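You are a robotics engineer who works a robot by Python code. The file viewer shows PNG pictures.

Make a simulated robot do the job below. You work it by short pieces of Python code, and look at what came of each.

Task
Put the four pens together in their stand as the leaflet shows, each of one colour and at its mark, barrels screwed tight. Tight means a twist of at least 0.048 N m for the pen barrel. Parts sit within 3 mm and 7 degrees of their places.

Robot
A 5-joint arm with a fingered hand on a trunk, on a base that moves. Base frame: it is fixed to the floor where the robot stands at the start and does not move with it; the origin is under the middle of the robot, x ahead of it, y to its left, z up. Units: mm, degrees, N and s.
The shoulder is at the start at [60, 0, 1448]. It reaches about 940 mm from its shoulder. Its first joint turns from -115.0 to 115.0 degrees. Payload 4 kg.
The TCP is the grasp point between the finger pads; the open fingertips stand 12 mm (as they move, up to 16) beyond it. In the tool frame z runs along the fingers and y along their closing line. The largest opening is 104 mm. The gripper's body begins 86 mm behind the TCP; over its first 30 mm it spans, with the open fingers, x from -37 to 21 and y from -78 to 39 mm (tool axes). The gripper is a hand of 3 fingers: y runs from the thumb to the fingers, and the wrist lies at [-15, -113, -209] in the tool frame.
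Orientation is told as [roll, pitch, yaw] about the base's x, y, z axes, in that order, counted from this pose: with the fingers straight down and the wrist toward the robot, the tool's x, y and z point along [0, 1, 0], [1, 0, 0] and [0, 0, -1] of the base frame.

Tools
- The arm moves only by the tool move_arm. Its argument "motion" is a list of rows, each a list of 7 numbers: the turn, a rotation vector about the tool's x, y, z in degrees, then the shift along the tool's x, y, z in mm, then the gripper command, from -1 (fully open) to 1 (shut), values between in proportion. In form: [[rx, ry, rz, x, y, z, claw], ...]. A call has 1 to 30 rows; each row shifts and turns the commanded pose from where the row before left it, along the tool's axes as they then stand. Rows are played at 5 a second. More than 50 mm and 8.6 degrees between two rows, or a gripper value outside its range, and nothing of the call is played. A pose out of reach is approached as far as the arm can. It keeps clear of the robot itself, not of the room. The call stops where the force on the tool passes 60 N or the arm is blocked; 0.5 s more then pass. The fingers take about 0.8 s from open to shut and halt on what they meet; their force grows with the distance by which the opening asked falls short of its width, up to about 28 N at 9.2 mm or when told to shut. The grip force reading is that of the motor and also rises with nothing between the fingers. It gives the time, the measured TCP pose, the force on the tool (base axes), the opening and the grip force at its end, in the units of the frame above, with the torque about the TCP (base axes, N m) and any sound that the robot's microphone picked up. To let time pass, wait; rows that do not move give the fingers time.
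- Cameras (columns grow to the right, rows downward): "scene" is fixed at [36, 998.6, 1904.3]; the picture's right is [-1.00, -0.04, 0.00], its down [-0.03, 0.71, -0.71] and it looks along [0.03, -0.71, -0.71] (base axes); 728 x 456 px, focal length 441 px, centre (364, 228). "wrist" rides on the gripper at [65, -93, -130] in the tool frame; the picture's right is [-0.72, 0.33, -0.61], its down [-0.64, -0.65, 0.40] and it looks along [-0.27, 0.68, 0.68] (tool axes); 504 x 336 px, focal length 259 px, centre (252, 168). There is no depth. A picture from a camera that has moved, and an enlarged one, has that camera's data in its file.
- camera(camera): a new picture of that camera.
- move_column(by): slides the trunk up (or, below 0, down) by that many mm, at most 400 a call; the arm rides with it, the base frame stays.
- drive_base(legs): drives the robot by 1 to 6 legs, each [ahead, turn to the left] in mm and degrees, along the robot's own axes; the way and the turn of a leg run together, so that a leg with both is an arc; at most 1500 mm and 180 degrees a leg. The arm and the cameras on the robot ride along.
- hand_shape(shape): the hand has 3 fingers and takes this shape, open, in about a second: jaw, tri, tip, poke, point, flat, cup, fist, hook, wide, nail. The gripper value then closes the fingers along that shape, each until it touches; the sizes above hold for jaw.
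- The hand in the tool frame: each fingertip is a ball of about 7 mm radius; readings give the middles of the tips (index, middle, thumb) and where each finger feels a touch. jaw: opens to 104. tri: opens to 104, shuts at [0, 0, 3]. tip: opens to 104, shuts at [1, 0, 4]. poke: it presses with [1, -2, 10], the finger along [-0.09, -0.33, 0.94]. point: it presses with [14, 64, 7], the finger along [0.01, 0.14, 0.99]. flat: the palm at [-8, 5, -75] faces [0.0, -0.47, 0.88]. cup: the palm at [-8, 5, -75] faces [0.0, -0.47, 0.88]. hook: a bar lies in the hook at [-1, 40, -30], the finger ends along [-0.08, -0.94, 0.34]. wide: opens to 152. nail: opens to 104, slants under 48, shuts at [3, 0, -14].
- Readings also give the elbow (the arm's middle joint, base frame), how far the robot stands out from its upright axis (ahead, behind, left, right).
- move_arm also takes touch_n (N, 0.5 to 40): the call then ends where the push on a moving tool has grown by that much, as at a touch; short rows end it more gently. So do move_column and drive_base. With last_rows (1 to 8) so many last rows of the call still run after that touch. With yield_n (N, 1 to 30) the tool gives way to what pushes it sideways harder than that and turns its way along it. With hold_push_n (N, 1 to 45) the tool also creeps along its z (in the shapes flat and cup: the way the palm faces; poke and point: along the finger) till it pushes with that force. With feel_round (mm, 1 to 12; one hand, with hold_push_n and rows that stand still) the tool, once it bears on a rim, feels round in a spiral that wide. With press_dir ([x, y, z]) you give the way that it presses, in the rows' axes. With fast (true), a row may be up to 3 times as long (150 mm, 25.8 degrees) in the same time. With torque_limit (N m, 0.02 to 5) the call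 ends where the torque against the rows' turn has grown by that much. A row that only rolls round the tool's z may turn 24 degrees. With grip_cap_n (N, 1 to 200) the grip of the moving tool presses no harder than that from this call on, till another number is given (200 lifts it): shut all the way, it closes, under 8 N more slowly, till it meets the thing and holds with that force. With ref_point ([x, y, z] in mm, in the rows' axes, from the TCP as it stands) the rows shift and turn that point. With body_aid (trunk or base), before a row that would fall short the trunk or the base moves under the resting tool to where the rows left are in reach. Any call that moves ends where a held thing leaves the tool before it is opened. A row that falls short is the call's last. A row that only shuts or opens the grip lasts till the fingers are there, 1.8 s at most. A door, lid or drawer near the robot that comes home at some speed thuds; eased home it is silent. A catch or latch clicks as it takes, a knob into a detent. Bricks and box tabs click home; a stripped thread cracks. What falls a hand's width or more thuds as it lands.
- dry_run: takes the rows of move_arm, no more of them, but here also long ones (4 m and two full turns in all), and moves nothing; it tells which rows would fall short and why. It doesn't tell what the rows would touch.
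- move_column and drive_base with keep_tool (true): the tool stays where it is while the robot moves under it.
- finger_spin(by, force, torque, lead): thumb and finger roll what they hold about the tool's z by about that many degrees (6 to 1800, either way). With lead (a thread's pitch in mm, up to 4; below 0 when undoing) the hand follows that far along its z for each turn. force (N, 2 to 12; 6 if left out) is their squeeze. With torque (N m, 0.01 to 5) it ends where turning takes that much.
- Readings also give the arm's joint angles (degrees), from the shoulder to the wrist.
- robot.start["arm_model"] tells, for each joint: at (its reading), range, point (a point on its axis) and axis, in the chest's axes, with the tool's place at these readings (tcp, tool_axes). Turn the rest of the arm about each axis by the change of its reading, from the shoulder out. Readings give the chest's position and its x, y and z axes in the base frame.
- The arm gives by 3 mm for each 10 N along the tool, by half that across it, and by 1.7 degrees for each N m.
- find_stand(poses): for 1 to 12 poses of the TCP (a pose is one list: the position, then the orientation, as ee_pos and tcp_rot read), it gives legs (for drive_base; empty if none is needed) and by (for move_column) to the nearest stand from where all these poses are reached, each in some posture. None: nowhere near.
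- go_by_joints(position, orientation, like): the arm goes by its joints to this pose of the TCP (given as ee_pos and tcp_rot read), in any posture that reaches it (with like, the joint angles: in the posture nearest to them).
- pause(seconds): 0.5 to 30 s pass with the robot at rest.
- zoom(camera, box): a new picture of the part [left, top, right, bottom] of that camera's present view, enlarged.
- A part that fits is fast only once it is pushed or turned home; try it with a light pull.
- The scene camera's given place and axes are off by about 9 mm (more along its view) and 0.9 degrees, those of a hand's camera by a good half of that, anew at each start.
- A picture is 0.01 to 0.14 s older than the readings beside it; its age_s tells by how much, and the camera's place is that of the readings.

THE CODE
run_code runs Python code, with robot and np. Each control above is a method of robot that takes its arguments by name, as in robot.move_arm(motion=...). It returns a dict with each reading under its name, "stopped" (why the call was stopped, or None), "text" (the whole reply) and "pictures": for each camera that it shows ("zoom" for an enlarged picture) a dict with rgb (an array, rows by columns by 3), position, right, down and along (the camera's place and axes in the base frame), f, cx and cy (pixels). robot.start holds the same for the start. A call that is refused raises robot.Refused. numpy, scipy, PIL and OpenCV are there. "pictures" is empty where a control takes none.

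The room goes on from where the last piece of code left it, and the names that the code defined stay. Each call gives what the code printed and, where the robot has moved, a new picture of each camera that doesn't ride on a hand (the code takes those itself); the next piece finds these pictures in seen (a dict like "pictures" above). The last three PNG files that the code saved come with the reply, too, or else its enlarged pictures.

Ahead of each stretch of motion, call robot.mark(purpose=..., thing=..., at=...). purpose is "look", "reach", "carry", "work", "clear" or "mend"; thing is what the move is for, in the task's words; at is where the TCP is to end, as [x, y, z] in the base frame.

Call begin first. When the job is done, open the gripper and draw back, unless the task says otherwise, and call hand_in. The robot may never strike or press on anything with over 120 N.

Request:
begin()

```text
The code runs in /workdir/runs/start0.
time: 0.0
ee_pos: [140.5, 272.8, 956.1]
tcp_rot: [2.5, -28.5, 68.1]
contact_force: [-0.1, 0.1, -0.7]
torque: [-0.01, -0.04, 0.02]
gripper_width: 103.7
finger_force: 0.1
shape: jaw
fingertips: [[5.9, 57.4, 3.1], [-11.1, 58.7, 4.0], [0.7, -59.3, 2.4]]
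joint angles: [-70.2, 101.0, 0.0, 127.9, 0.0, -114.4, 2.4]
elbow: [171.6, 306.6, 1345.5]
trunk travel left (down, up): [-961.0, 29.0]
robot x, y, heading: [2.4, 2.6, 0.1]
stands out: [286.0, 286.0, 389.0, 326.0]
chest position: [1.3, 0.2, 1446.7]
chest axes: [[1.0, 0.0, 0.0], [0.0, 1.0, -0.0002], [0.0, 0.0002, 1.0]]
at 0 s; pictures: scene
```

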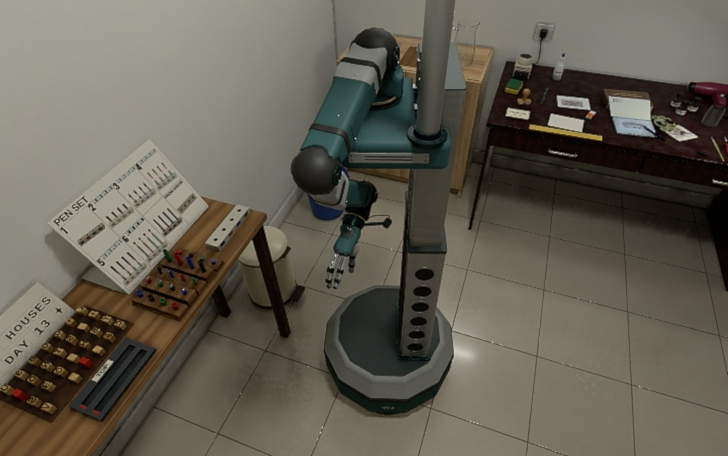

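```python
print(robot.start.keys())
print(robot.start['text'] if 'text' in robot.start else '')
print(robot.start['arm_model'])
from PIL import Image
def sv(r,name,key=None):
    p=r['pictures']; k=key or list(p.keys())[0]
    Image.fromarray(p[k]['rgb']).save(name); return p[k]
z1=sv(robot.zoom(camera='scene',box=[40,130,220,300]),'z1.png')
z2=sv(robot.zoom(camera='scene',box=[120,195,270,325]),'z2.png')
w=sv(robot.camera(camera='wrist'),'w.png')
print({k:v for k,v in z1.items() if k!='rgb'}, z1['rgb'].shape)
print({k:v for k,v in w.items() if k!='rgb'})
```

```text
dict_keys(['stopped', 'text', 'time', 'ee_pos', 'tcp_rot', 'contact_force', 'torque', 'gripper_width', 'finger_force', 'shape', 'fingertips', 'joint angles', 'elbow', 'trunk travel left (down, up)', 'robot x, y, heading', 'stands out', 'chest position', 'chest axes', 'pictures', 'arm_model'])
time: 0.0
ee_pos: [140.5, 272.8, 956.1]
tcp_rot: [2.5, -28.5, 68.1]
contact_force: [-0.1, 0.1, -0.7]
torque: [-0.01, -0.04, 0.02]
gripper_width: 103.7
finger_force: 0.1
shape: jaw
fingertips: [[5.9, 57.4, 3.1], [-11.1, 58.7, 4.0], [0.7, -59.3, 2.4]]
joint angles: [-70.2, 101.0, 0.0, 127.9, 0.0, -114.4, 2.4]
elbow: [171.6, 306.6, 1345.5]
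trunk travel left (down, up): [-961.0, 29.0]
robot x, y, heading: [2.4, 2.6, 0.1]
stands out: [286.0, 286.0, 389.0, 326.0]
chest position: [1.3, 0.2, 1446.7]
chest axes: [[1.0, 0.0, 0.0], [0.0, 1.0, -0.0002], [0.0, 0.0002, 1.0]]
{'at': [-70.24, 100.96, 0.0, 127.87, 0.0, -114.41, 2.43], 'range': [[-112.0, 112.0], [-18.0, 155.0], [0.0, 0.0], [2.0, 147.0], [0.0, 0.0], [-115.0, 115.0], [-172.0, 172.0]], 'point': [[60.0, -0.3, -99.9], [60.0, -0.3, 0.1], [93.8, 93.8, -19.3], [170.2, 306.6, -101.1], [149.7, 249.4, -203.9], [88.3, 78.6, -362.7], [109.9, 138.6, -391.6]], 'axis': [[0.0, 0.0002, -1.0], [-0.9411, 0.3381, 0.0001], [0.0, 0.0, 0.0], [-0.9411, 0.3381, 0.0001], [0.0, 0.0, 0.0], [-0.9411, 0.3381, 0.0001], [0.3078, 0.857, -0.4132]], 'slides': [False, False, False, False, False, False, False], 'tcp': [140.3, 272.5, -491.5], 'tool_axes': [[-0.9343, 0.3543, 0.0387], [0.3287, 0.8146, 0.4779], [0.1378, 0.4593, -0.8775]]}
{'position': array([  36. ,  998.6, 1904.3]), 'right': array([-0.9993, -0.0372,  0.    ]), 'down': array([-0.0263,  0.7077, -0.706 ]), 'along': array([ 0.0263, -0.7055, -0.7082]), 'f': 1182.8, 'cx': 976.4, 'cy': 262.9, 'age_s': 0.077} (456, 728, 3)
{'position': array([  31. ,  158.1, 1028.3]), 'right': array([ 0.6947, -0.2714,  0.6662]), 'down': array([ 0.4388, -0.5739, -0.6915]), 'along': array([ 0.5699,  0.7727, -0.2796]), 'f': 258.6, 'cx': 252.0, 'cy': 168.0, 'age_s': 0.047}
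at 0 s; pictures: z1.png, z2.png, w.png
```

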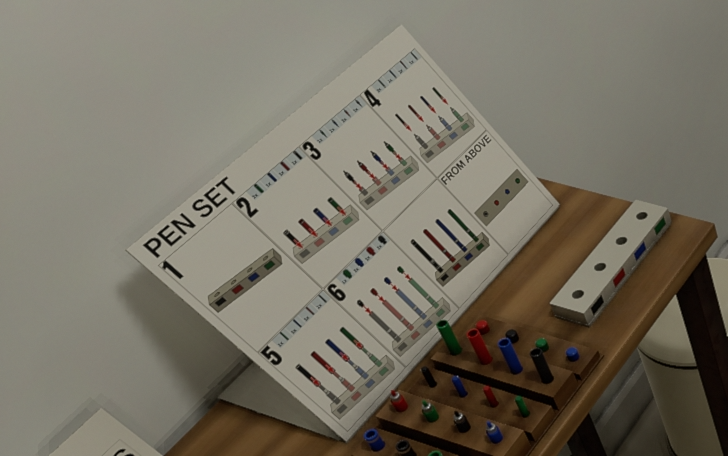

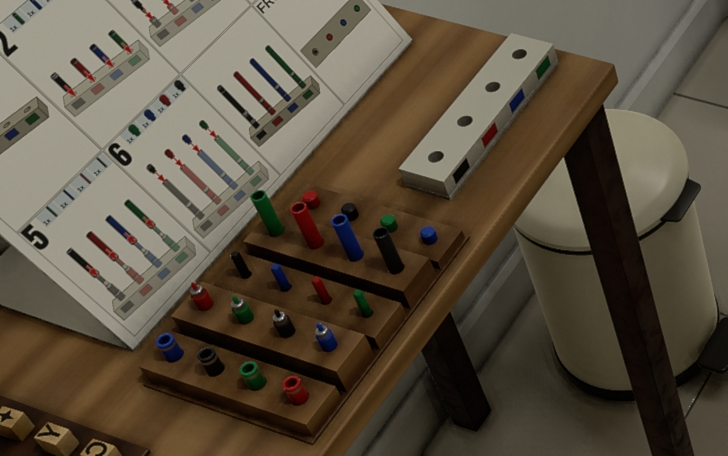

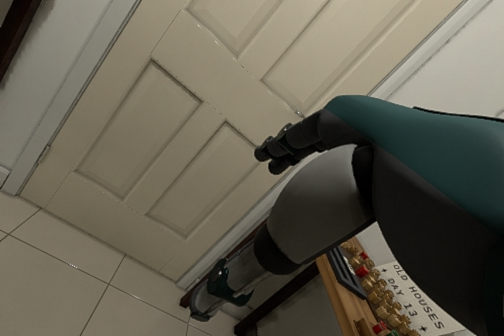

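```python
for i,b in enumerate([[60,185,145,245],[110,140,195,215],[85,225,185,295]]):
    sv(robot.zoom(camera='scene',box=b),f'l{i}.png')
```

```text
at 0 s; pictures: l0.png, l1.png, l2.png
```

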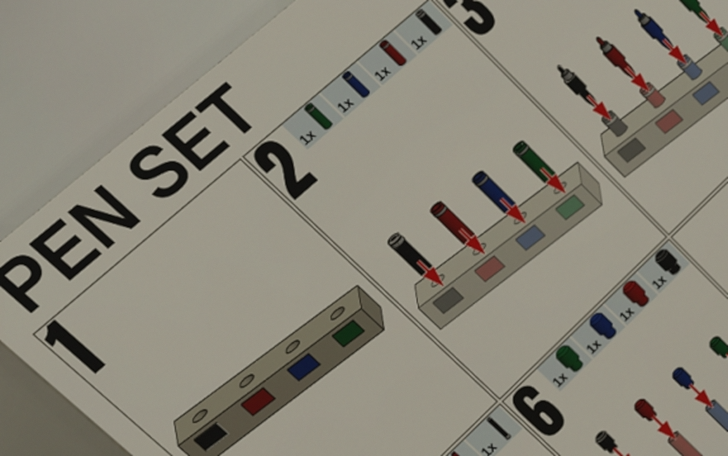

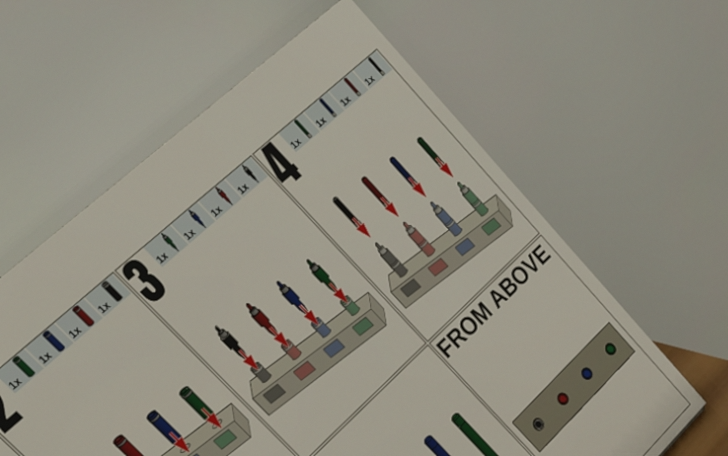

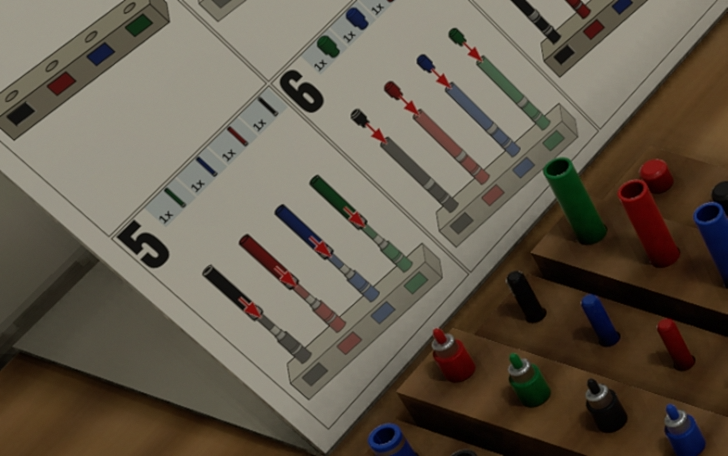

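```python
P={}
for i,b in enumerate([[125,270,200,322],[150,240,225,292],[190,200,270,256]]):
    P[i]=sv(robot.zoom(camera='scene',box=b),f'l{i}.png')
    print({k:v for k,v in P[i].items() if k!='rgb'})
```

```text
{'position': array([  36. ,  998.6, 1904.3]), 'right': array([-0.9993, -0.0372,  0.    ]), 'down': array([-0.0263,  0.7077, -0.706 ]), 'along': array([ 0.0263, -0.7055, -0.7082]), 'f': 3866.8, 'cx': 2131.0, 'cy': -368.3, 'age_s': 0.077}
{'position': array([  36. ,  998.6, 1904.3]), 'right': array([-0.9993, -0.0372,  0.    ]), 'down': array([-0.0263,  0.7077, -0.706 ]), 'along': array([ 0.0263, -0.7055, -0.7082]), 'f': 3866.8, 'cx': 1911.8, 'cy': -105.2, 'age_s': 0.077}
{'position': array([  36. ,  998.6, 1904.3]), 'right': array([-0.9993, -0.0372,  0.    ]), 'down': array([-0.0263,  0.7077, -0.706 ]), 'along': array([ 0.0263, -0.7055, -0.7082]), 'f': 3590.6, 'cx': 1455.1, 'cy': 228.0, 'age_s': 0.077}
at 0 s; pictures: l0.png, l1.png, l2.png
```

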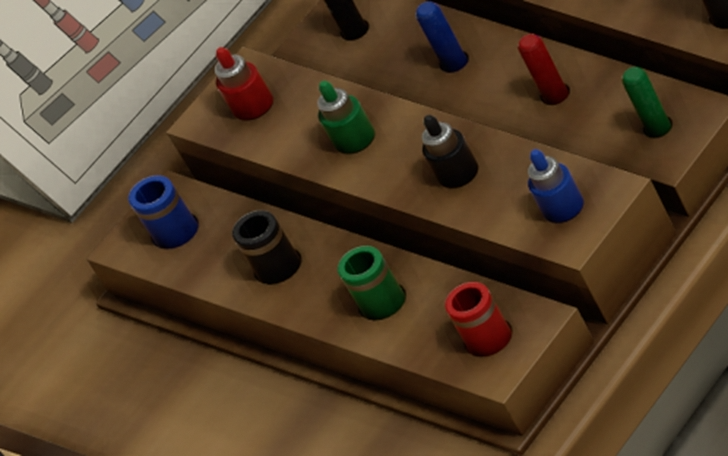

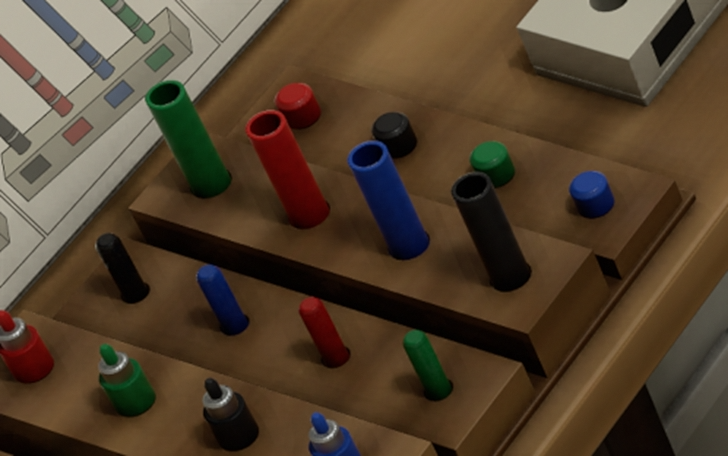

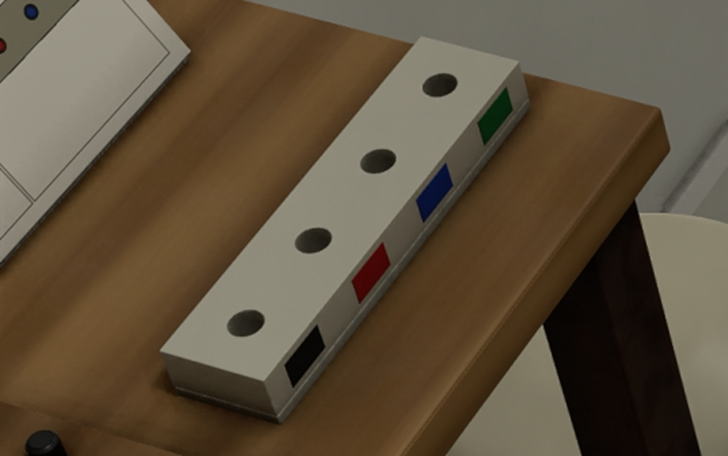

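```python
import cv2
for i,b in enumerate([[113,180,153,212],[133,150,183,195],[103,238,158,285]]):
    p=robot.zoom(camera='scene',box=b)['pictures']['zoom']
    im=Image.fromarray(p['rgb']).rotate(-36,expand=True,resample=Image.BICUBIC)
    a=np.array(im).astype(float); a=np.clip(a*1.5,0,255).astype(np.uint8)
    Image.fromarray(a).save(f'l{i}.png')
```

```text
at 0 s; pictures: l0.png, l1.png, l2.png
```

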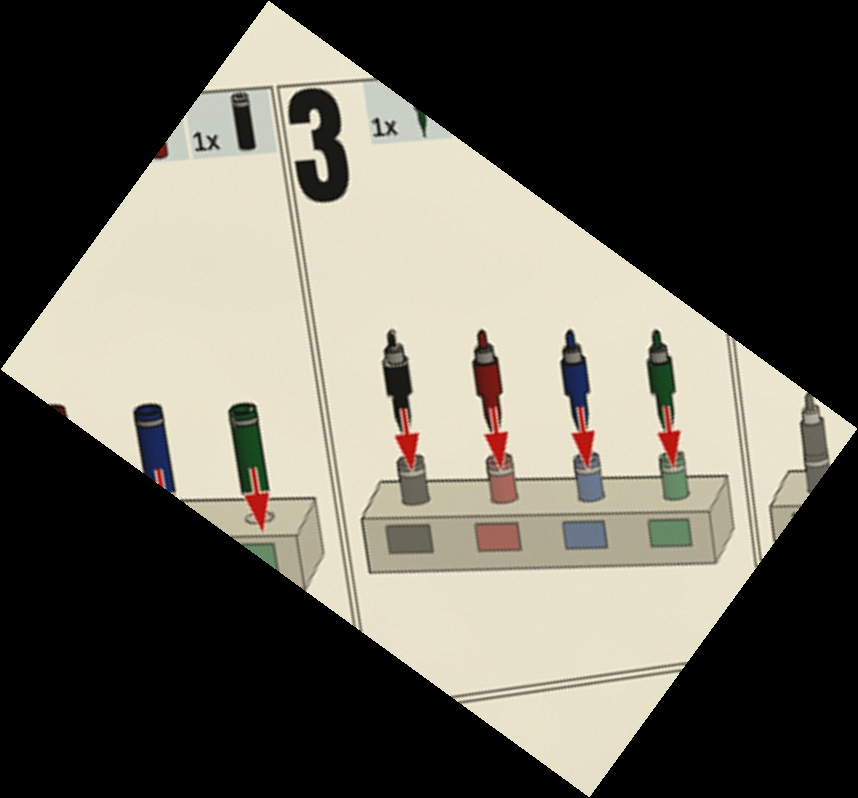

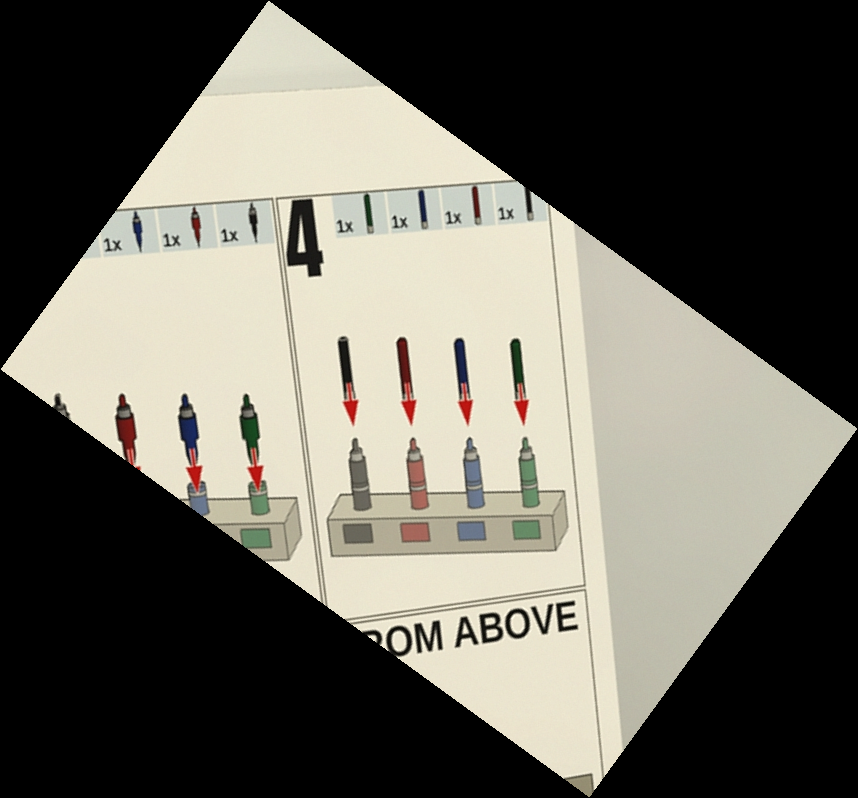

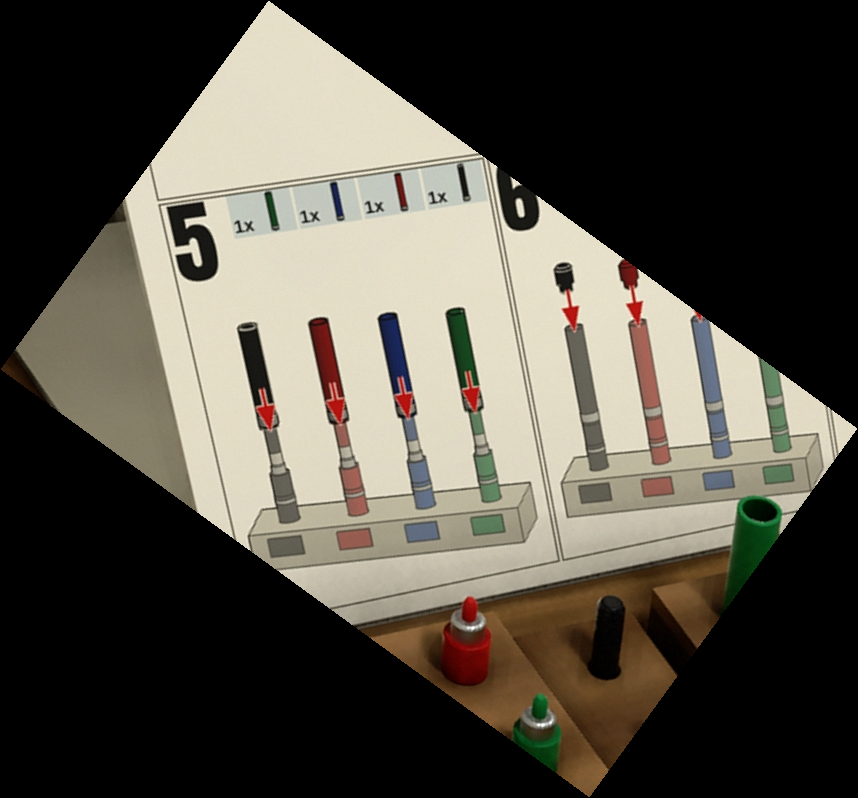

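```python
from scipy.spatial.transform import Rotation as Rot
from scipy.optimize import least_squares
from PIL import ImageDraw
np.set_printoptions(precision=2,suppress=True,linewidth=160)
R0=np.array([[0,1,0],[1,0,0],[0,0,-1.]]).T
def rpy2R(r): return Rot.from_euler('xyz',r,degrees=True).as_matrix()@R0
def R2rpy(R): return Rot.from_matrix(R@R0.T).as_euler('xyz',degrees=True)
S=robot.start
print(rpy2R(S['tcp_rot']).T)
def ray(p,u,v):
    d=p['along']+p['right']*(u-p['cx'])/p['f']+p['down']*(v-p['cy'])/p['f']; return d/np.linalg.norm(d)
def atz(p,u,v,z):
    d=ray(p,u,v); return p['position']+d*(z-p['position'][2])/d[2]
def proj(p,X):
    d=np.asarray(X,float)-p['position']; a=d@p['along']
    return np.stack([p['cx']+p['f']*(d@p['right'])/a,p['cy']+p['f']*(d@p['down'])/a],-1)
def Z(cam,box): return robot.zoom(camera=cam,box=[float(b) for b in box])['pictures']['zoom']
def show(p,name,pts=None,gain=1.0,lines=None):
    a=np.clip(p['rgb'].astype(float)*gain,0,255).astype(np.uint8)
    im=Image.fromarray(a); d=ImageDraw.Draw(im)
    if pts is not None:
        for u,v in pts: d.line([u-4,v,u+4,v],fill=(255,255,0)); d.line([u,v-4,u,v+4],fill=(255,255,0))
    if lines is not None:
        for L in lines: d.line([tuple(x) for x in L],fill=(0,255,255))
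    im.save(name)
h=Z('scene',[300,220,400,300])
R=rpy2R(S['tcp_rot']); tips=np.array(S['ee_pos'])+np.array(S['fingertips'])@R.T
show(h,'a.png',proj(h,tips),1.5); print(proj(h,tips))
lg=Z('scene',[200,200,330,345]); show(lg,'b.png',gain=1.5)
H0=h
```

```text
[[-0.93  0.35  0.04]
 [ 0.33  0.82  0.48]
 [ 0.14  0.46 -0.88]]
[[237.56 424.09]
 [202.41 415.93]
 [330.48 332.77]]
at 0 s; pictures: a.png, b.png
```

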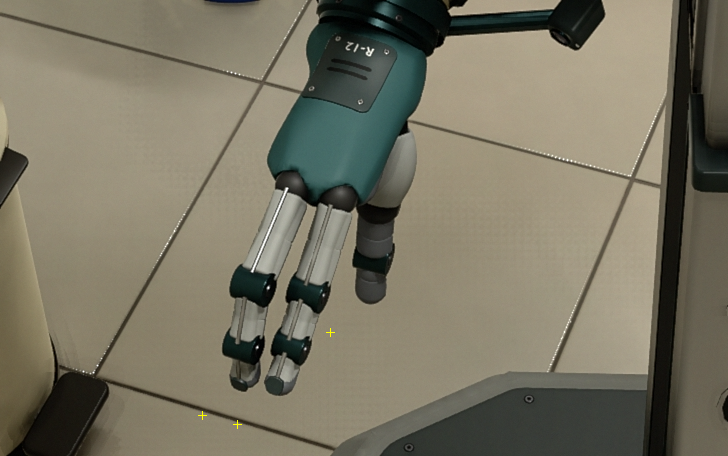

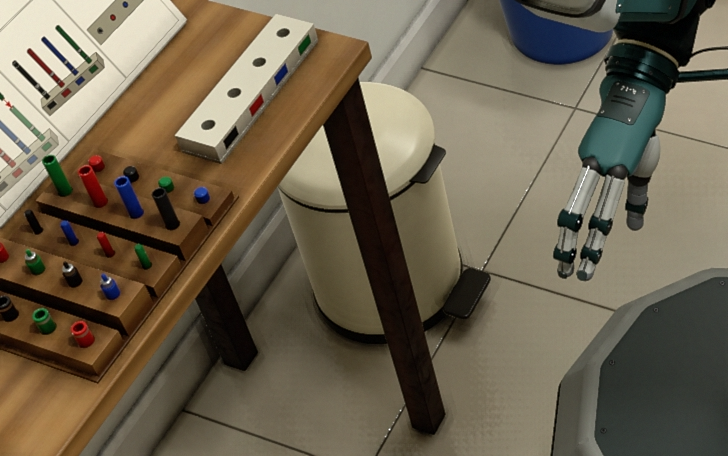

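```python
def corr(p,c):
    q=dict(p); Rr=Rot.from_rotvec(c[:3],degrees=True).as_matrix()
    for k in('right','down','along'): q[k]=Rr@p[k]
    q['position']=p['position']+c[3:6]; return q
obs=np.array([[280,381],[244,378],[371,289.]])
def res(c): return np.r_[(proj(corr(H0,c),tips)-obs).ravel()/1.5,c[:3]/0.7,c[3:]/6]
cs=least_squares(res,np.zeros(6)).x; print(cs,res(cs))
L=corr(lg,cs)
foot=atz(L,433,435,0); print('foot',foot)
# top of the same leg edge
for z in(680,700,720,740,760,780): print(z,proj(L,[foot[0],foot[1],z]), atz(L,369,42,z))
A=corr(P[0],cs);B=corr(P[1],cs);C=corr(P[2],cs)
for z in (740,770,800):
    print(z)
    print(' holes',[atz(C,u,v,z) for u,v in[(245,323),(313,240),(378,161),(440,85)]])
    print(' caps',[atz(A,u,v,z) for u,v in[(150,191),(255,227),(361,263),(469,300)]])
    print(' plugs',[atz(B,u,v,z) for u,v in[(295,97),(392,126),(490,155),(590,186)]])
```

```text
[ 1.03 -1.07 -0.08  2.26 -1.2  -1.38] [-0.18  1.12  0.35 -2.   -0.24  0.96  1.47 -1.52 -0.12  0.38 -0.2  -0.23]
foot [487.34 -84.81   0.  ]
680 [349.89 141.23] [ 496.65 -253.69  680.  ]
700 [346.7  129.92] [ 489.16 -233.23  700.  ]
720 [343.45 118.41] [ 481.66 -212.77  720.  ]
740 [340.13 106.69] [ 474.16 -192.31  740.  ]
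760 [336.76  94.76] [ 466.67 -171.85  760.  ]
780 [333.33  82.62] [ 459.17 -151.39  780.  ]
740
 holes [array([634.02, -53.75, 740.  ]), array([ 616.79, -104.87,  740.  ]), array([ 599.55, -155.64,  740.  ]), array([ 582.51, -206.57,  740.  ])]
 caps [array([825.44, 179.25, 740.  ]), array([779.96, 194.39, 740.  ]), array([734.89, 209.27, 740.  ]), array([689.7 , 224.32, 740.  ])]
 plugs [array([746.43,   2.63, 740.  ]), array([702.29,  17.08, 740.  ]), array([658.42,  31.3 , 740.  ]), array([614.12,  46.32, 740.  ])]
770
 holes [array([618.65, -26.64, 770.  ]), array([601.86, -76.43, 770.  ]), array([ 585.07, -125.9 ,  770.  ]), array([ 568.47, -175.51,  770.  ])]
 caps [array([805.13, 200.35, 770.  ]), array([760.83, 215.11, 770.  ]), array([716.92, 229.61, 770.  ]), array([672.9 , 244.26, 770.  ])]
 plugs [array([728.16,  28.29, 770.  ]), array([685.16,  42.37, 770.  ]), array([642.42,  56.23, 770.  ]), array([599.27,  70.85, 770.  ])]
800
 holes [array([603.28,   0.48, 800.  ]), array([586.94, -48.  , 800.  ]), array([570.59, -96.15, 800.  ]), array([ 554.43, -144.45,  800.  ])]
 caps [array([784.82, 221.46, 800.  ]), array([741.7 , 235.82, 800.  ]), array([698.95, 249.94, 800.  ]), array([656.09, 264.2 , 800.  ])]
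 plugs [array([709.89,  53.95, 800.  ]), array([668.03,  67.66, 800.  ]), array([626.42,  81.15, 800.  ]), array([584.41,  95.39, 800.  ])]
at 0 s; pictures: none, as the robot has not moved
```

```python
AM=S['arm_model']; JI=[0,1,3,5,6]
def fk(q):
    R=np.eye(3); t=np.zeros(3)
    for i in JI:
        a=np.array(AM['axis'][i]); a/=np.linalg.norm(a); p=np.array(AM['point'][i])
        Ri=Rot.from_rotvec(a*(q[i]-AM['at'][i]),degrees=True).as_matrix()
        t=R@(p-Ri@p)+t; R=R@Ri
    return R@np.array(AM['tcp'])+t, R@np.array(AM['tool_axes']).T
def ik(p,zdir=(0,0,-1)):
    def f(x):
        q=np.zeros(7); q[JI]=x; pp,R=fk(q); return np.r_[pp-p,(R[:,2]-zdir)*300]
    r=least_squares(f,[0,90,90,-40,0]); q=np.zeros(7); q[JI]=r.x
    return q,R2rpy(fk(q)[1]),r.cost
for p in ([450,0,-600],[600,0,-600],[600,200,-600],[480,-220,-480],[660,0,-640]):
    q,rpy,c=ik(np.array(p,float)); r=np.hypot(p[0]-60,p[1]); az=np.degrees(np.arctan2(p[1],p[0]-60))
    print(p,q,rpy,c,'lat',r*np.sin(np.radians(az-rpy[2])))
def simlegs(legs):
    x=np.zeros(2);h=0
    for d,a in legs:
        for k in range(100):
            h+=a/200; x=x+d/100*np.array([np.cos(np.radians(h)),np.sin(np.radians(h))]); h+=a/200
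    return x,h
print(simlegs([[60,65],[225,0],[60,-83.5]]), simlegs([[50,62],[220,0],[50,-80.5]]))
```

```text
[450, 0, -600] [  2.19  90.42   0.   105.76   0.   -53.17  -0.02] [-0.    0.   -2.18] 2.6376223072610208e-05 lat 14.826695053059765
[600, 0, -600] [  1.58  91.33   0.    80.41   0.   -28.74  -0.02] [-0.    0.   -1.57] 2.637622307236986e-05 lat 14.781974472139852
[600, 200, -600] [-18.84  93.35   0.    72.03   0.   -22.37  -0.02] [-0.    0.   18.85] 2.6376223072126773e-05 lat 14.790695581184098
[480, -220, -480] [ 29.45  69.38   0.   111.9    0.   -38.28  -0.02] [ -0.     0.   -29.44] 2.637622307164236e-05 lat 14.820267318590524
[660, 0, -640] [  1.43 103.32   0.    55.18   0.   -15.5   -0.02] [-0.    0.   -1.41] 2.637622307266196e-05 lat 14.773399803899512
(array([193.4, 256.1]), -18.499999999999567) (array([186.8, 235.8]), -18.500000000000075)
at 0 s; pictures: none, as the robot has not moved
```

```python
LOG=[]
def brief(r):
    global last
    last=r; LOG.append(r['text'])
    print('t',r['time'],'pos',r['ee_pos'],'rot',r['tcp_rot'],'F',r['contact_force'],'w',r['gripper_width'],'gf',r['finger_force'],'STOP' if r['stopped'] else '',r['stopped'] or '')
    return r
robot.mark(purpose='reach',thing='pen caps in the rack',at=[400,460,956])
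r=robot.drive_base(legs=[[50,64],[220,0],[50,-82.5]])
print(r['text']); last=r
w=robot.camera(camera='wrist')['pictures']['wrist']; show(w,'w.png')
```

```text
time: 7.9
ee_pos: [403.8, 448.2, 955.7]
tcp_rot: [2.6, -28.5, 48.0]
contact_force: [0.3, 0.2, -0.4]
torque: [0.01, 0.0, 0.01]
gripper_width: 103.7
finger_force: 0.2
shape: jaw
fingertips: [[5.9, 57.4, 3.1], [-11.1, 58.7, 4.0], [0.7, -59.3, 2.4]]
joint angles: [-70.2, 101.0, 0.0, 127.8, 0.0, -114.4, 2.4]
elbow: [444.5, 470.2, 1348.7]
trunk travel left (down, up): [-961.0, 29.0]
robot x, y, heading: [178.2, 242.6, -19.8]
stands out: [286.0, 286.0, 389.0, 326.0]
chest position: [180.2, 241.3, 1446.9]
chest axes: [[0.9403, -0.3405, -0.0003], [0.3405, 0.9403, -0.0001], [0.0003, 0.0, 1.0]]
at 8 s; pictures: scene, w.png
```

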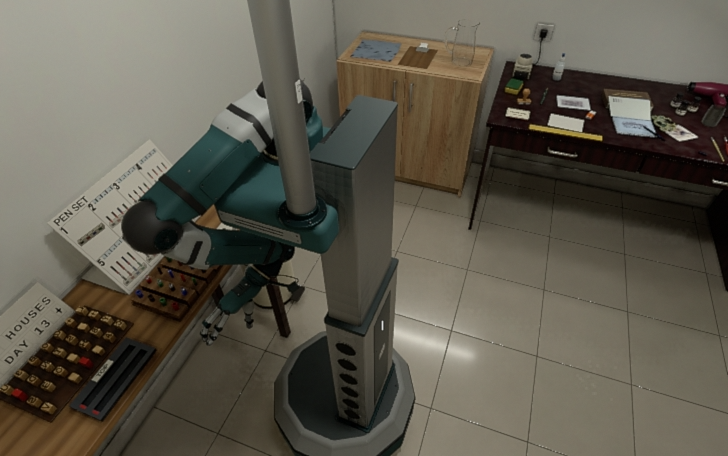

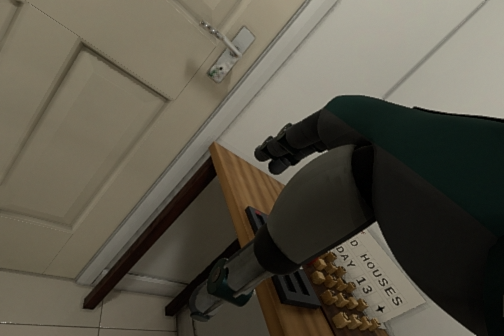

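```python
H1=Z('scene',[180,270,280,350]); tips1=np.array(last['ee_pos'])+np.array(last['fingertips'])@rpy2R(last['tcp_rot']).T
show(H1,'a.png',proj(corr(H1,cs),tips1),1.5)
CH=np.array(last['chest position']); CHR=np.array(last['chest axes']).T
SH=(CH+CHR@np.array([60,0,0]))[:2]
def yaw_at(p):
    d=np.array(p[:2])-SH; return np.degrees(np.arctan2(d[1],d[0])-np.arcsin(14.8/np.linalg.norm(d)))
def Rdown(p): return rpy2R([0,0,yaw_at(p)])
def pose(r=None):
    r=r or last; return np.array(r['ee_pos'],float),rpy2R(r['tcp_rot'])
def rows_from(p0,Ra,poses,grips):
    rows=[]
    for (p,R),g in zip(poses,grips):
        rows.append([float(x) for x in np.r_[Rot.from_matrix(Ra.T@R).as_rotvec(degrees=True),Ra.T@(p-p0),g]]); p0,Ra=p,R
    return rows
def gw(w): return float(np.clip(1-2*w/104,-1,1))
tgt=np.array([600,290,960.])
q0=np.array(last['joint angles']); q1=ik(CHR.T@(tgt-CH))[0]; print(q0,q1)
N=11; ss=[(1-np.cos(np.pi*(k+1)/N))/2*0.5+0.5*(k+1)/N for k in range(N)]
def fkb(q):
    p,R=fk(q); U,_,V=np.linalg.svd(CHR@R); return CH+CHR@p,U@V
poses=[fkb(q0+(q1-q0)*s) for s in ss]
print(np.array([p for p,R in poses]))
rows=rows_from(*fkb(q0),poses,[gw(104-(104-30)*s) for s in ss]); print(np.array(rows))
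print(robot.dry_run(motion=rows)['text'])
```

```text
[ -70.2  101.     0.   127.8    0.  -114.4    2.4] [-28.36  71.82   0.   126.78   0.   -55.59  -0.02]
[[418.8  447.71 951.78]
 [437.34 443.58 948.04]
 [459.77 436.26 944.47]
 [484.65 424.93 941.79]
 [510.15 409.27 940.57]
 [534.33 389.75 941.15]
 [555.53 367.61 943.49]
 [572.72 344.68 947.22]
 [585.58 322.98 951.7 ]
 [594.46 304.31 956.19]
 [600.05 290.   959.99]]
[[  1.5   -1.22   1.99 -11.88   5.23   6.04  -0.92]
 [  2.04  -1.55   2.73 -16.5    7.15   7.18  -0.81]
 [  2.52  -1.74   3.41 -20.91   8.86   7.29  -0.68]
 [  2.9   -1.78   3.97 -24.75  10.14   6.29  -0.53]
 [  3.15  -1.67   4.37 -27.61  10.75   4.34  -0.37]
 [  3.25  -1.43   4.54 -29.17  10.56   1.84  -0.21]
 [  3.2   -1.11   4.48 -29.2    9.6   -0.68  -0.04]
 [  2.98  -0.78   4.18 -27.61   8.07  -2.73   0.11]
 [  2.61  -0.49   3.67 -24.53   6.27  -3.97   0.24]
 [  2.14  -0.26   3.   -20.22   4.49  -4.28   0.34]
 [  1.59  -0.11   2.22 -15.1    2.95  -3.75   0.42]]
would fall short: row 2, 3, 4, 5, 6, 7, 8, 9, 10, 11 (row 2: the arm would meet the robot's body; short by 17.0 mm and 3.0 degrees; another posture of the arm reaches the last pose; with body_aid the robot looks for a place from which the rows are in reach)
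fingertips at the last pose, as now bent (base frame): [[656.0, 304.0, 957.0], [659.0, 287.0, 957.0], [541.0, 281.0, 959.0]]
at 8 s; pictures: scene, a.png
```

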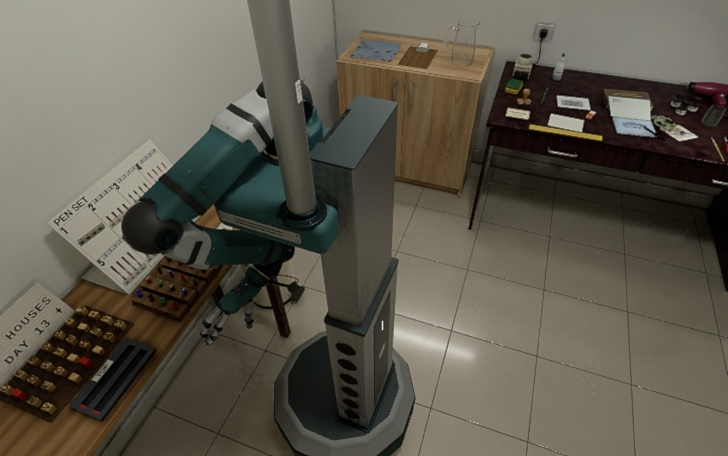

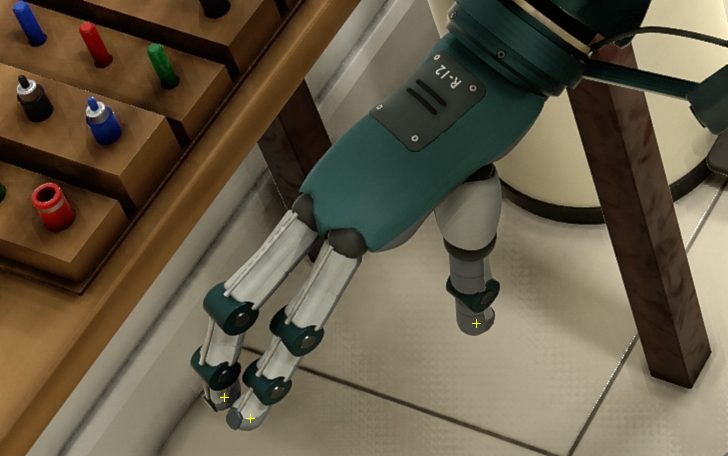

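```python
for tg in ([600,290,960.],[630,280,950.],[650,270,940.]):
    q1=ik(CHR.T@(np.array(tg)-CH))[0]
    for lag in (1,2,3):
        poses=[]
        for s in ss:
            q=q0+(q1-q0)*s; q[0]=q0[0]+(q1[0]-q0[0])*s**lag; poses.append(fkb(q))
        rows=rows_from(*fkb(q0),poses,[-1]*N)
        print(tg,lag,robot.dry_run(motion=rows)['text'].split('\n')[0])
W=[[640,280,850],[770,235,850],[575,110,830],[700,70,830],[590,25,850],[545,-120,850],[590,25,1010],[545,-120,1010],[600,150,1000]]
for p in W:
    print(p, ik(CHR.T@(np.array(p)-CH))[0], robot.find_stand(poses=[list(map(float,p))+[0,0,float(yaw_at(p))]])['text'])
```

```text
[600, 290, 960.0] 1 would fall short: row 2, 3, 4, 5, 6, 7, 8, 9, 10, 11 (row 2: the arm would meet the robot's body; short by 17.0 mm and 3.0 degrees; another posture of the arm reaches the last pose; with body_aid the robot looks for a place from which the rows are in reach)
[600, 290, 960.0] 2 would fall short: row 4, 5, 6, 7, 8, 9, 10, 11 (row 4: the arm would meet the robot's body; short by 19.0 mm and 4.0 degrees; another posture of the arm reaches the last pose; with body_aid the robot looks for a place from which the rows are in reach)
[600, 290, 960.0] 3 would fall short: row 5, 6, 7, 8, 9, 10, 11 (row 5: the arm would meet the robot's body; short by 14.0 mm and 3.0 degrees; another posture of the arm reaches the last pose; with body_aid the robot looks for a place from which the rows are in reach)
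[630, 280, 950.0] 1 would fall short: row 2, 3, 4, 5, 6, 7, 8, 9, 10, 11 (row 2: the arm would meet the robot's body; short by 15.0 mm and 3.0 degrees; another posture of the arm reaches the last pose; with body_aid the robot looks for a place from which the rows are in reach)
[630, 280, 950.0] 2 every row is in reach
[630, 280, 950.0] 3 every row is in reach
[650, 270, 940.0] 1 would fall short: row 2, 3, 4, 5, 6, 7, 8, 9, 10, 11 (row 2: the arm would meet the robot's body; short by 11.0 mm and 2.0 degrees; another posture of the arm reaches the last pose; with body_aid the robot looks for a place from which the rows are in reach)
[650, 270, 940.0] 2 every row is in reach
[650, 270, 940.0] 3 every row is in reach
[640, 280, 850] [-26.14  89.42   0.   103.92   0.   -50.33  -0.02] legs: []
by: 0.0
[770, 235, 850] [-19.82  90.5    0.    82.36   0.   -29.85  -0.02] legs: []
by: -100.0
[575, 110, 830] [  0.63  94.41   0.   106.72   0.   -58.13  -0.02] legs: []
by: 0.0
[700, 70, 830] [ -0.12  92.62   0.    87.51   0.   -37.13  -0.02] legs: []
by: 0.0
[590, 25, 850] [ 11.2   89.5    0.   104.45   0.   -50.96  -0.02] legs: []
by: 0.0
[545, -120, 850] [ 29.81  88.93   0.    96.12   0.   -42.06  -0.02] legs: []
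by: 0.0
[590, 25, 1010] [ 11.2   61.69   0.   128.53   0.   -47.22  -0.02] legs: []
by: 0.0
[545, -120, 1010] [ 29.81  61.74   0.   119.57   0.   -38.3   -0.02] legs: []
by: 0.0
[600, 150, 1000] [ -6.57  64.41   0.   132.21   0.   -53.61  -0.02] legs: []
by: 0.0
at 8 s; pictures: scene
```

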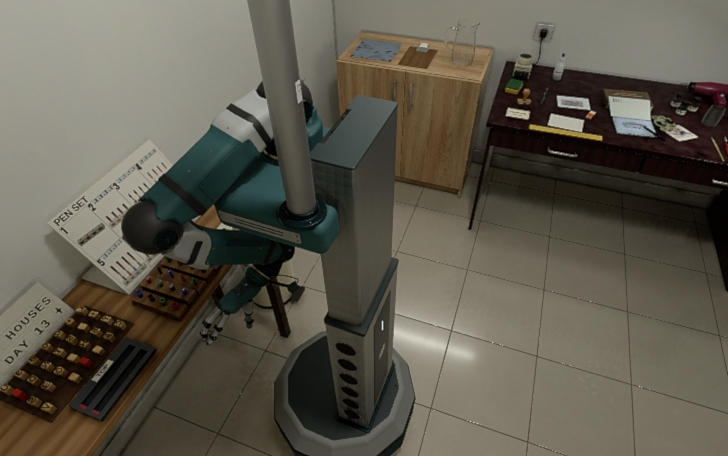

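```python
tg=np.array([630,280,950.]); q1=ik(CHR.T@(tg-CH))[0]
poses=[]
for s in ss:
    q=q0+(q1-q0)*s; q[0]=q0[0]+(q1[0]-q0[0])*s**2.3; poses.append(fkb(q))
print(np.array([p for p,R in poses]))
robot.mark(purpose='reach',thing='black pen cap',at=tg.tolist())
r=brief(robot.hand_shape(shape='tri')); print(r['fingertips'])
rows=rows_from(*fkb(q0),poses,[gw(104-(104-30)*s) for s in ss])
r=brief(robot.move_arm(motion=rows)); print(r['text']); print(r['pictures'].keys())
w=robot.camera(camera='wrist')['pictures']['wrist']; show(w,'w.png')
```

```text
[[410.36 455.58 950.51]
 [418.61 462.44 945.17]
 [431.   468.59 939.81]
 [448.97 471.56 935.35]
 [473.44 468.38 932.56]
 [503.93 456.08 931.91]
 [537.88 432.74 933.45]
 [570.97 398.82 936.81]
 [598.73 357.89 941.26]
 [618.43 316.05 945.93]
 [630.05 280.   949.99]]
t 8.8 pos [403.6, 448.3, 955.7] rot [2.6, -28.5, 48.0] F [0.0, 0.5, 0.3] w 101.9 gf 0.0  
[[7.4, 58.3, 2.8], [-8.9, 58.8, 3.1], [0.7, -59.3, 2.4]]
t 11.5 pos [627.8, 278.1, 949.4] rot [0.0, 0.0, 6.5] F [-0.4, 0.2, 0.0] w 32.6 gf 4.7  
time: 11.5
ee_pos: [627.8, 278.1, 949.4]
tcp_rot: [0.0, 0.0, 6.5]
contact_force: [-0.4, 0.2, 0.0]
torque: [-0.03, -0.01, 0.03]
gripper_width: 32.6
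finger_force: 4.7
shape: tri
fingertips: [[9.1, 22.0, 4.1], [-9.6, 21.3, 2.9], [0.1, -22.8, 3.6]]
joint angles: [-26.2, 72.7, 0.0, 121.7, 0.0, -51.4, -0.2]
elbow: [567.1, 259.3, 1512.7]
joints allow a turn about the tool's z of: [0.0, 0.0]
trunk travel left (down, up): [-961.0, 29.0]
robot x, y, heading: [178.2, 242.6, -19.8]
stands out: [470.0, 286.0, 326.0, 326.0]
chest position: [179.9, 241.4, 1446.9]
chest axes: [[0.9403, -0.3403, 0.0], [0.3403, 0.9403, -0.0001], [0.0, 0.0001, 1.0]]
dict_keys([])
at 11 s; pictures: scene, w.png
```

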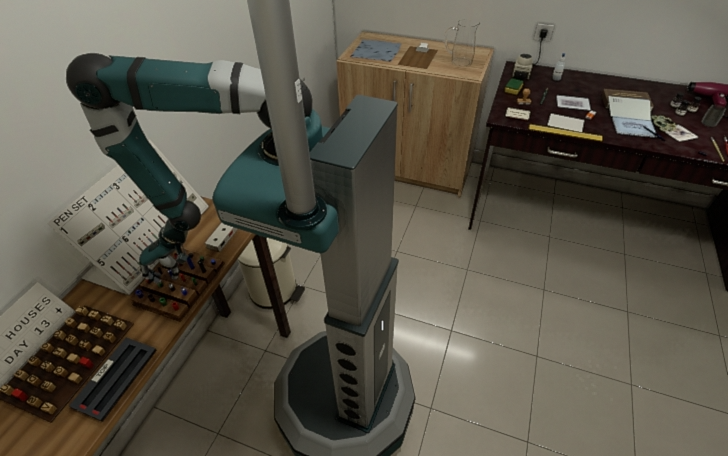

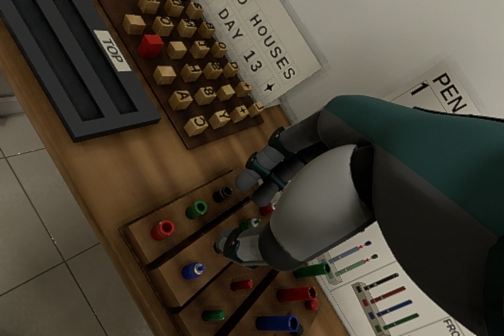

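```python
def mosaic(cam,box,k=4):
    """stitch zooms into one picture of scale k"""
    Wd,Hd=(504,336) if cam=='wrist' else (728,456)
    base=robot.camera(camera=cam)['pictures'][cam]
    l,t,r,b=box; out=np.zeros((int((b-t)*k),int((r-l)*k),3),np.uint8)
    q=dict(base); q['f']=base['f']*k; q['cx']=(base['cx']-l)*k; q['cy']=(base['cy']-t)*k
    tw,th=Wd/k,Hd/k
    nx=int(np.ceil((r-l)/(tw-2)));ny=int(np.ceil((b-t)/(th-2)))
    for i in range(nx):
        for j in range(ny):
            x0=min(l+i*(tw-2),Wd-tw);y0=min(t+j*(th-2),Hd-th)
            z=Z(cam,[x0,y0,x0+tw,y0+th]); s=q['f']/z['f']
            M=np.array([[s,0,q['cx']-s*z['cx']+(s-1)/2],[0,s,q['cy']-s*z['cy']+(s-1)/2]])
            im=cv2.warpAffine(z['rgb'],M,out.shape[1::-1]); m=cv2.warpAffine(np.full(z['rgb'].shape[:2],255,np.uint8),M,out.shape[1::-1])
            out[m==255]=im[m==255]
    q['rgb']=out; q['tcp']=pose(); q['cam']=cam; return q
V1=mosaic('wrist',[110,156,350,336],4); show(V1,'a.png',gain=1.8)
print({k:v for k,v in V1.items() if k!='rgb'})
H2=Z('scene',[115,205,235,300]); tips2=np.array(last['ee_pos'])+np.array(last['fingertips'])@rpy2R(last['tcp_rot']).T
show(H2,'b.png',proj(corr(H2,cs),tips2),1.5)
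```

```text
{'position': array([ 527.4,  331.5, 1080.8]), 'right': array([ 0.41, -0.68,  0.61]), 'down': array([-0.58, -0.71, -0.4 ]), 'along': array([ 0.71, -0.19, -0.68]), 'f': 1034.4, 'cx': 568.0, 'cy': 48.0, 'age_s': 0.03, 'tcp': (array([627.8, 278.1, 949.4]), array([[-0.11,  0.99,  0.  ],
       [ 0.99,  0.11,  0.  ],
       [ 0.  ,  0.  , -1.  ]])), 'cam': 'wrist'}
at 11 s; pictures: a.png, b.png
```

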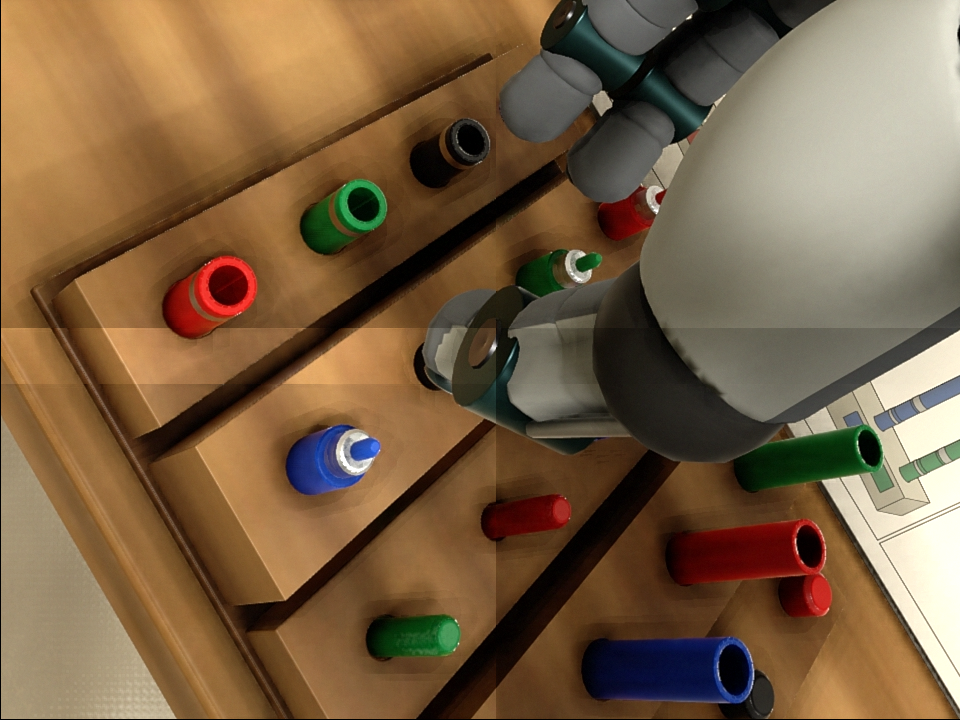

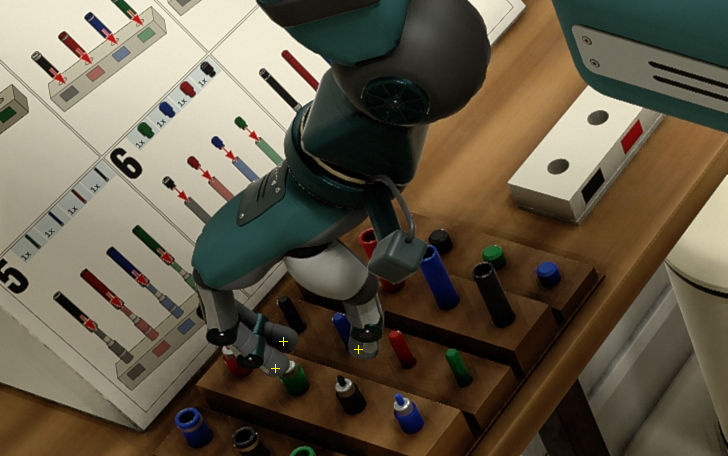

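```python
ROWS={'cap':['red','green','black','blue'],'sec':['blue','black','green','red'],'cart':['green','red','blue','black'],'bar':['black','blue','red','green'],'plug':['blue','green','black','red']}
KINDS=list(ROWS)
def wcorr(p,c):
    """c: mount error in the tool frame"""
    Rt=p['tcp'][1]; return corr(p,np.r_[Rt@c[:3],Rt@c[3:6]])
def rackpt(g,kind,col):
    i=ROWS[kind].index(col); j=KINDS.index(kind); a=np.radians(g[2])
    n=np.array([np.cos(a),np.sin(a)]); t=np.array([-n[1],n[0]])
    return np.r_[g[:2]+n*g[3]*i-t*g[4]*j,g[5+j]]
OS=[(P[0],'cap',{'blue':(150,191),'black':(255,227),'green':(361,263),'red':(469,300)}),
(P[0],'sec',{'red':(222,52),'green':(326,87),'black':(430,121),'blue':(538,156)}),
(P[1],'cart',{'black':(108,241),'blue':(208,273),'red':(311,305),'green':(416,338)}),
(P[1],'bar',{'green':(165,94),'red':(266,124),'blue':(368,155),'black':(472,186)}),
(P[1],'plug',{'red':(295,95),'black':(392,124),'green':(490,154),'blue':(590,185)})]
OW=[(V1,'cap',{'red':(229,283),'green':(363,204),'black':(467,142)}),(V1,'sec',{'blue':(374,447),'green':(596,261)}),(V1,'cart',{'green':(447,635),'red':(561,511)}),(V1,'bar',{'green':(869,449),'red':(809,546),'blue':(735,670)}),(V1,'plug',{'red':(818,594)})]
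TS=[(H0,tips,obs),(H1,tips1,np.array([[248,415],[222,393],[475,319.]])),(H2,tips2,np.array([[280,364],[286,338],[364,346.]]))]
def res(x):
    c,cw,g=x[:6],x[6:12],x[12:]; o=[c[:3]/0.7,c[3:]/6,cw[:3]/0.35,cw[3:]/3]
    for p,k,d in OS:
        for col,uv in d.items(): o.append((proj(corr(p,c),rackpt(g,k,col))-uv)/1.2)
    for p,k,d in OW:
        for col,uv in d.items(): o.append((proj(wcorr(p,cw),rackpt(g,k,col))-uv)/1.5)
    for p,T,ob in TS: o.append((proj(corr(p,c),T)-ob).ravel()/3)
    return np.concatenate(o)
x0=np.r_[cs,np.zeros(6),640,280,-18.5,45,45,830,840,830,880,815]
s=least_squares(res,x0); x=s.x; cs,cw,G=x[:6],x[6:12],x[12:]
print(cs,cw,G,sep='\n'); print(np.sqrt(np.diag(np.linalg.inv(s.jac.T@s.jac)))); print(s.fun)
show(V1,'a.png',np.r_[[proj(wcorr(V1,cw),rackpt(G,k,c)) for k in KINDS for c in ROWS[k]],proj(wcorr(V1,cw),tips2)],1.8)
```

```text
[ 0.94 -1.01  0.32 -2.04  0.5  -0.74]
[-0.42 -0.    0.1  -2.04 -5.03  0.71]
[632.02 296.72 -17.86  43.12  47.18 844.1  863.49 849.07 877.14 824.84]
[0.19 0.15 0.13 3.22 3.38 3.45 0.22 0.22 0.17 2.07 1.51 2.29 1.77 2.02 0.17 0.19 0.19 2.86 2.8  2.87 2.79 3.04]
[ 1.34 -1.44  0.46 -0.34  0.08 -0.12 -1.21 -0.    0.28 -0.68 -1.68  0.24  0.75  1.17 -0.15  0.58 -0.41  0.48 -0.83  0.07  0.41  0.4  -0.26 -0.71  0.52 -0.5
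 -0.55 -0.65 -0.33 -0.33  0.44 -0.28  0.09  0.2  -0.54  0.29  0.64 -0.75  0.33 -0.23  0.54 -0.13  0.47  0.4  -0.33  0.23 -0.47  0.38 -0.21  0.08 -0.35 -0.67
 -0.12  1.49  0.45  0.31  2.39 -1.04 -1.13  0.05 -0.61 -0.87  0.41  0.08 -0.69 -0.11  0.29 -0.34  0.38  0.39 -0.45 -0.09 -0.57 -0.07 -0.27  0.72  0.04 -0.91
  0.08  0.94  0.52 -0.43  0.65 -0.23  0.4   0.41 -0.48 -0.04  0.44 -0.47 -0.87 -0.16]
at 11 s; pictures: a.png
```

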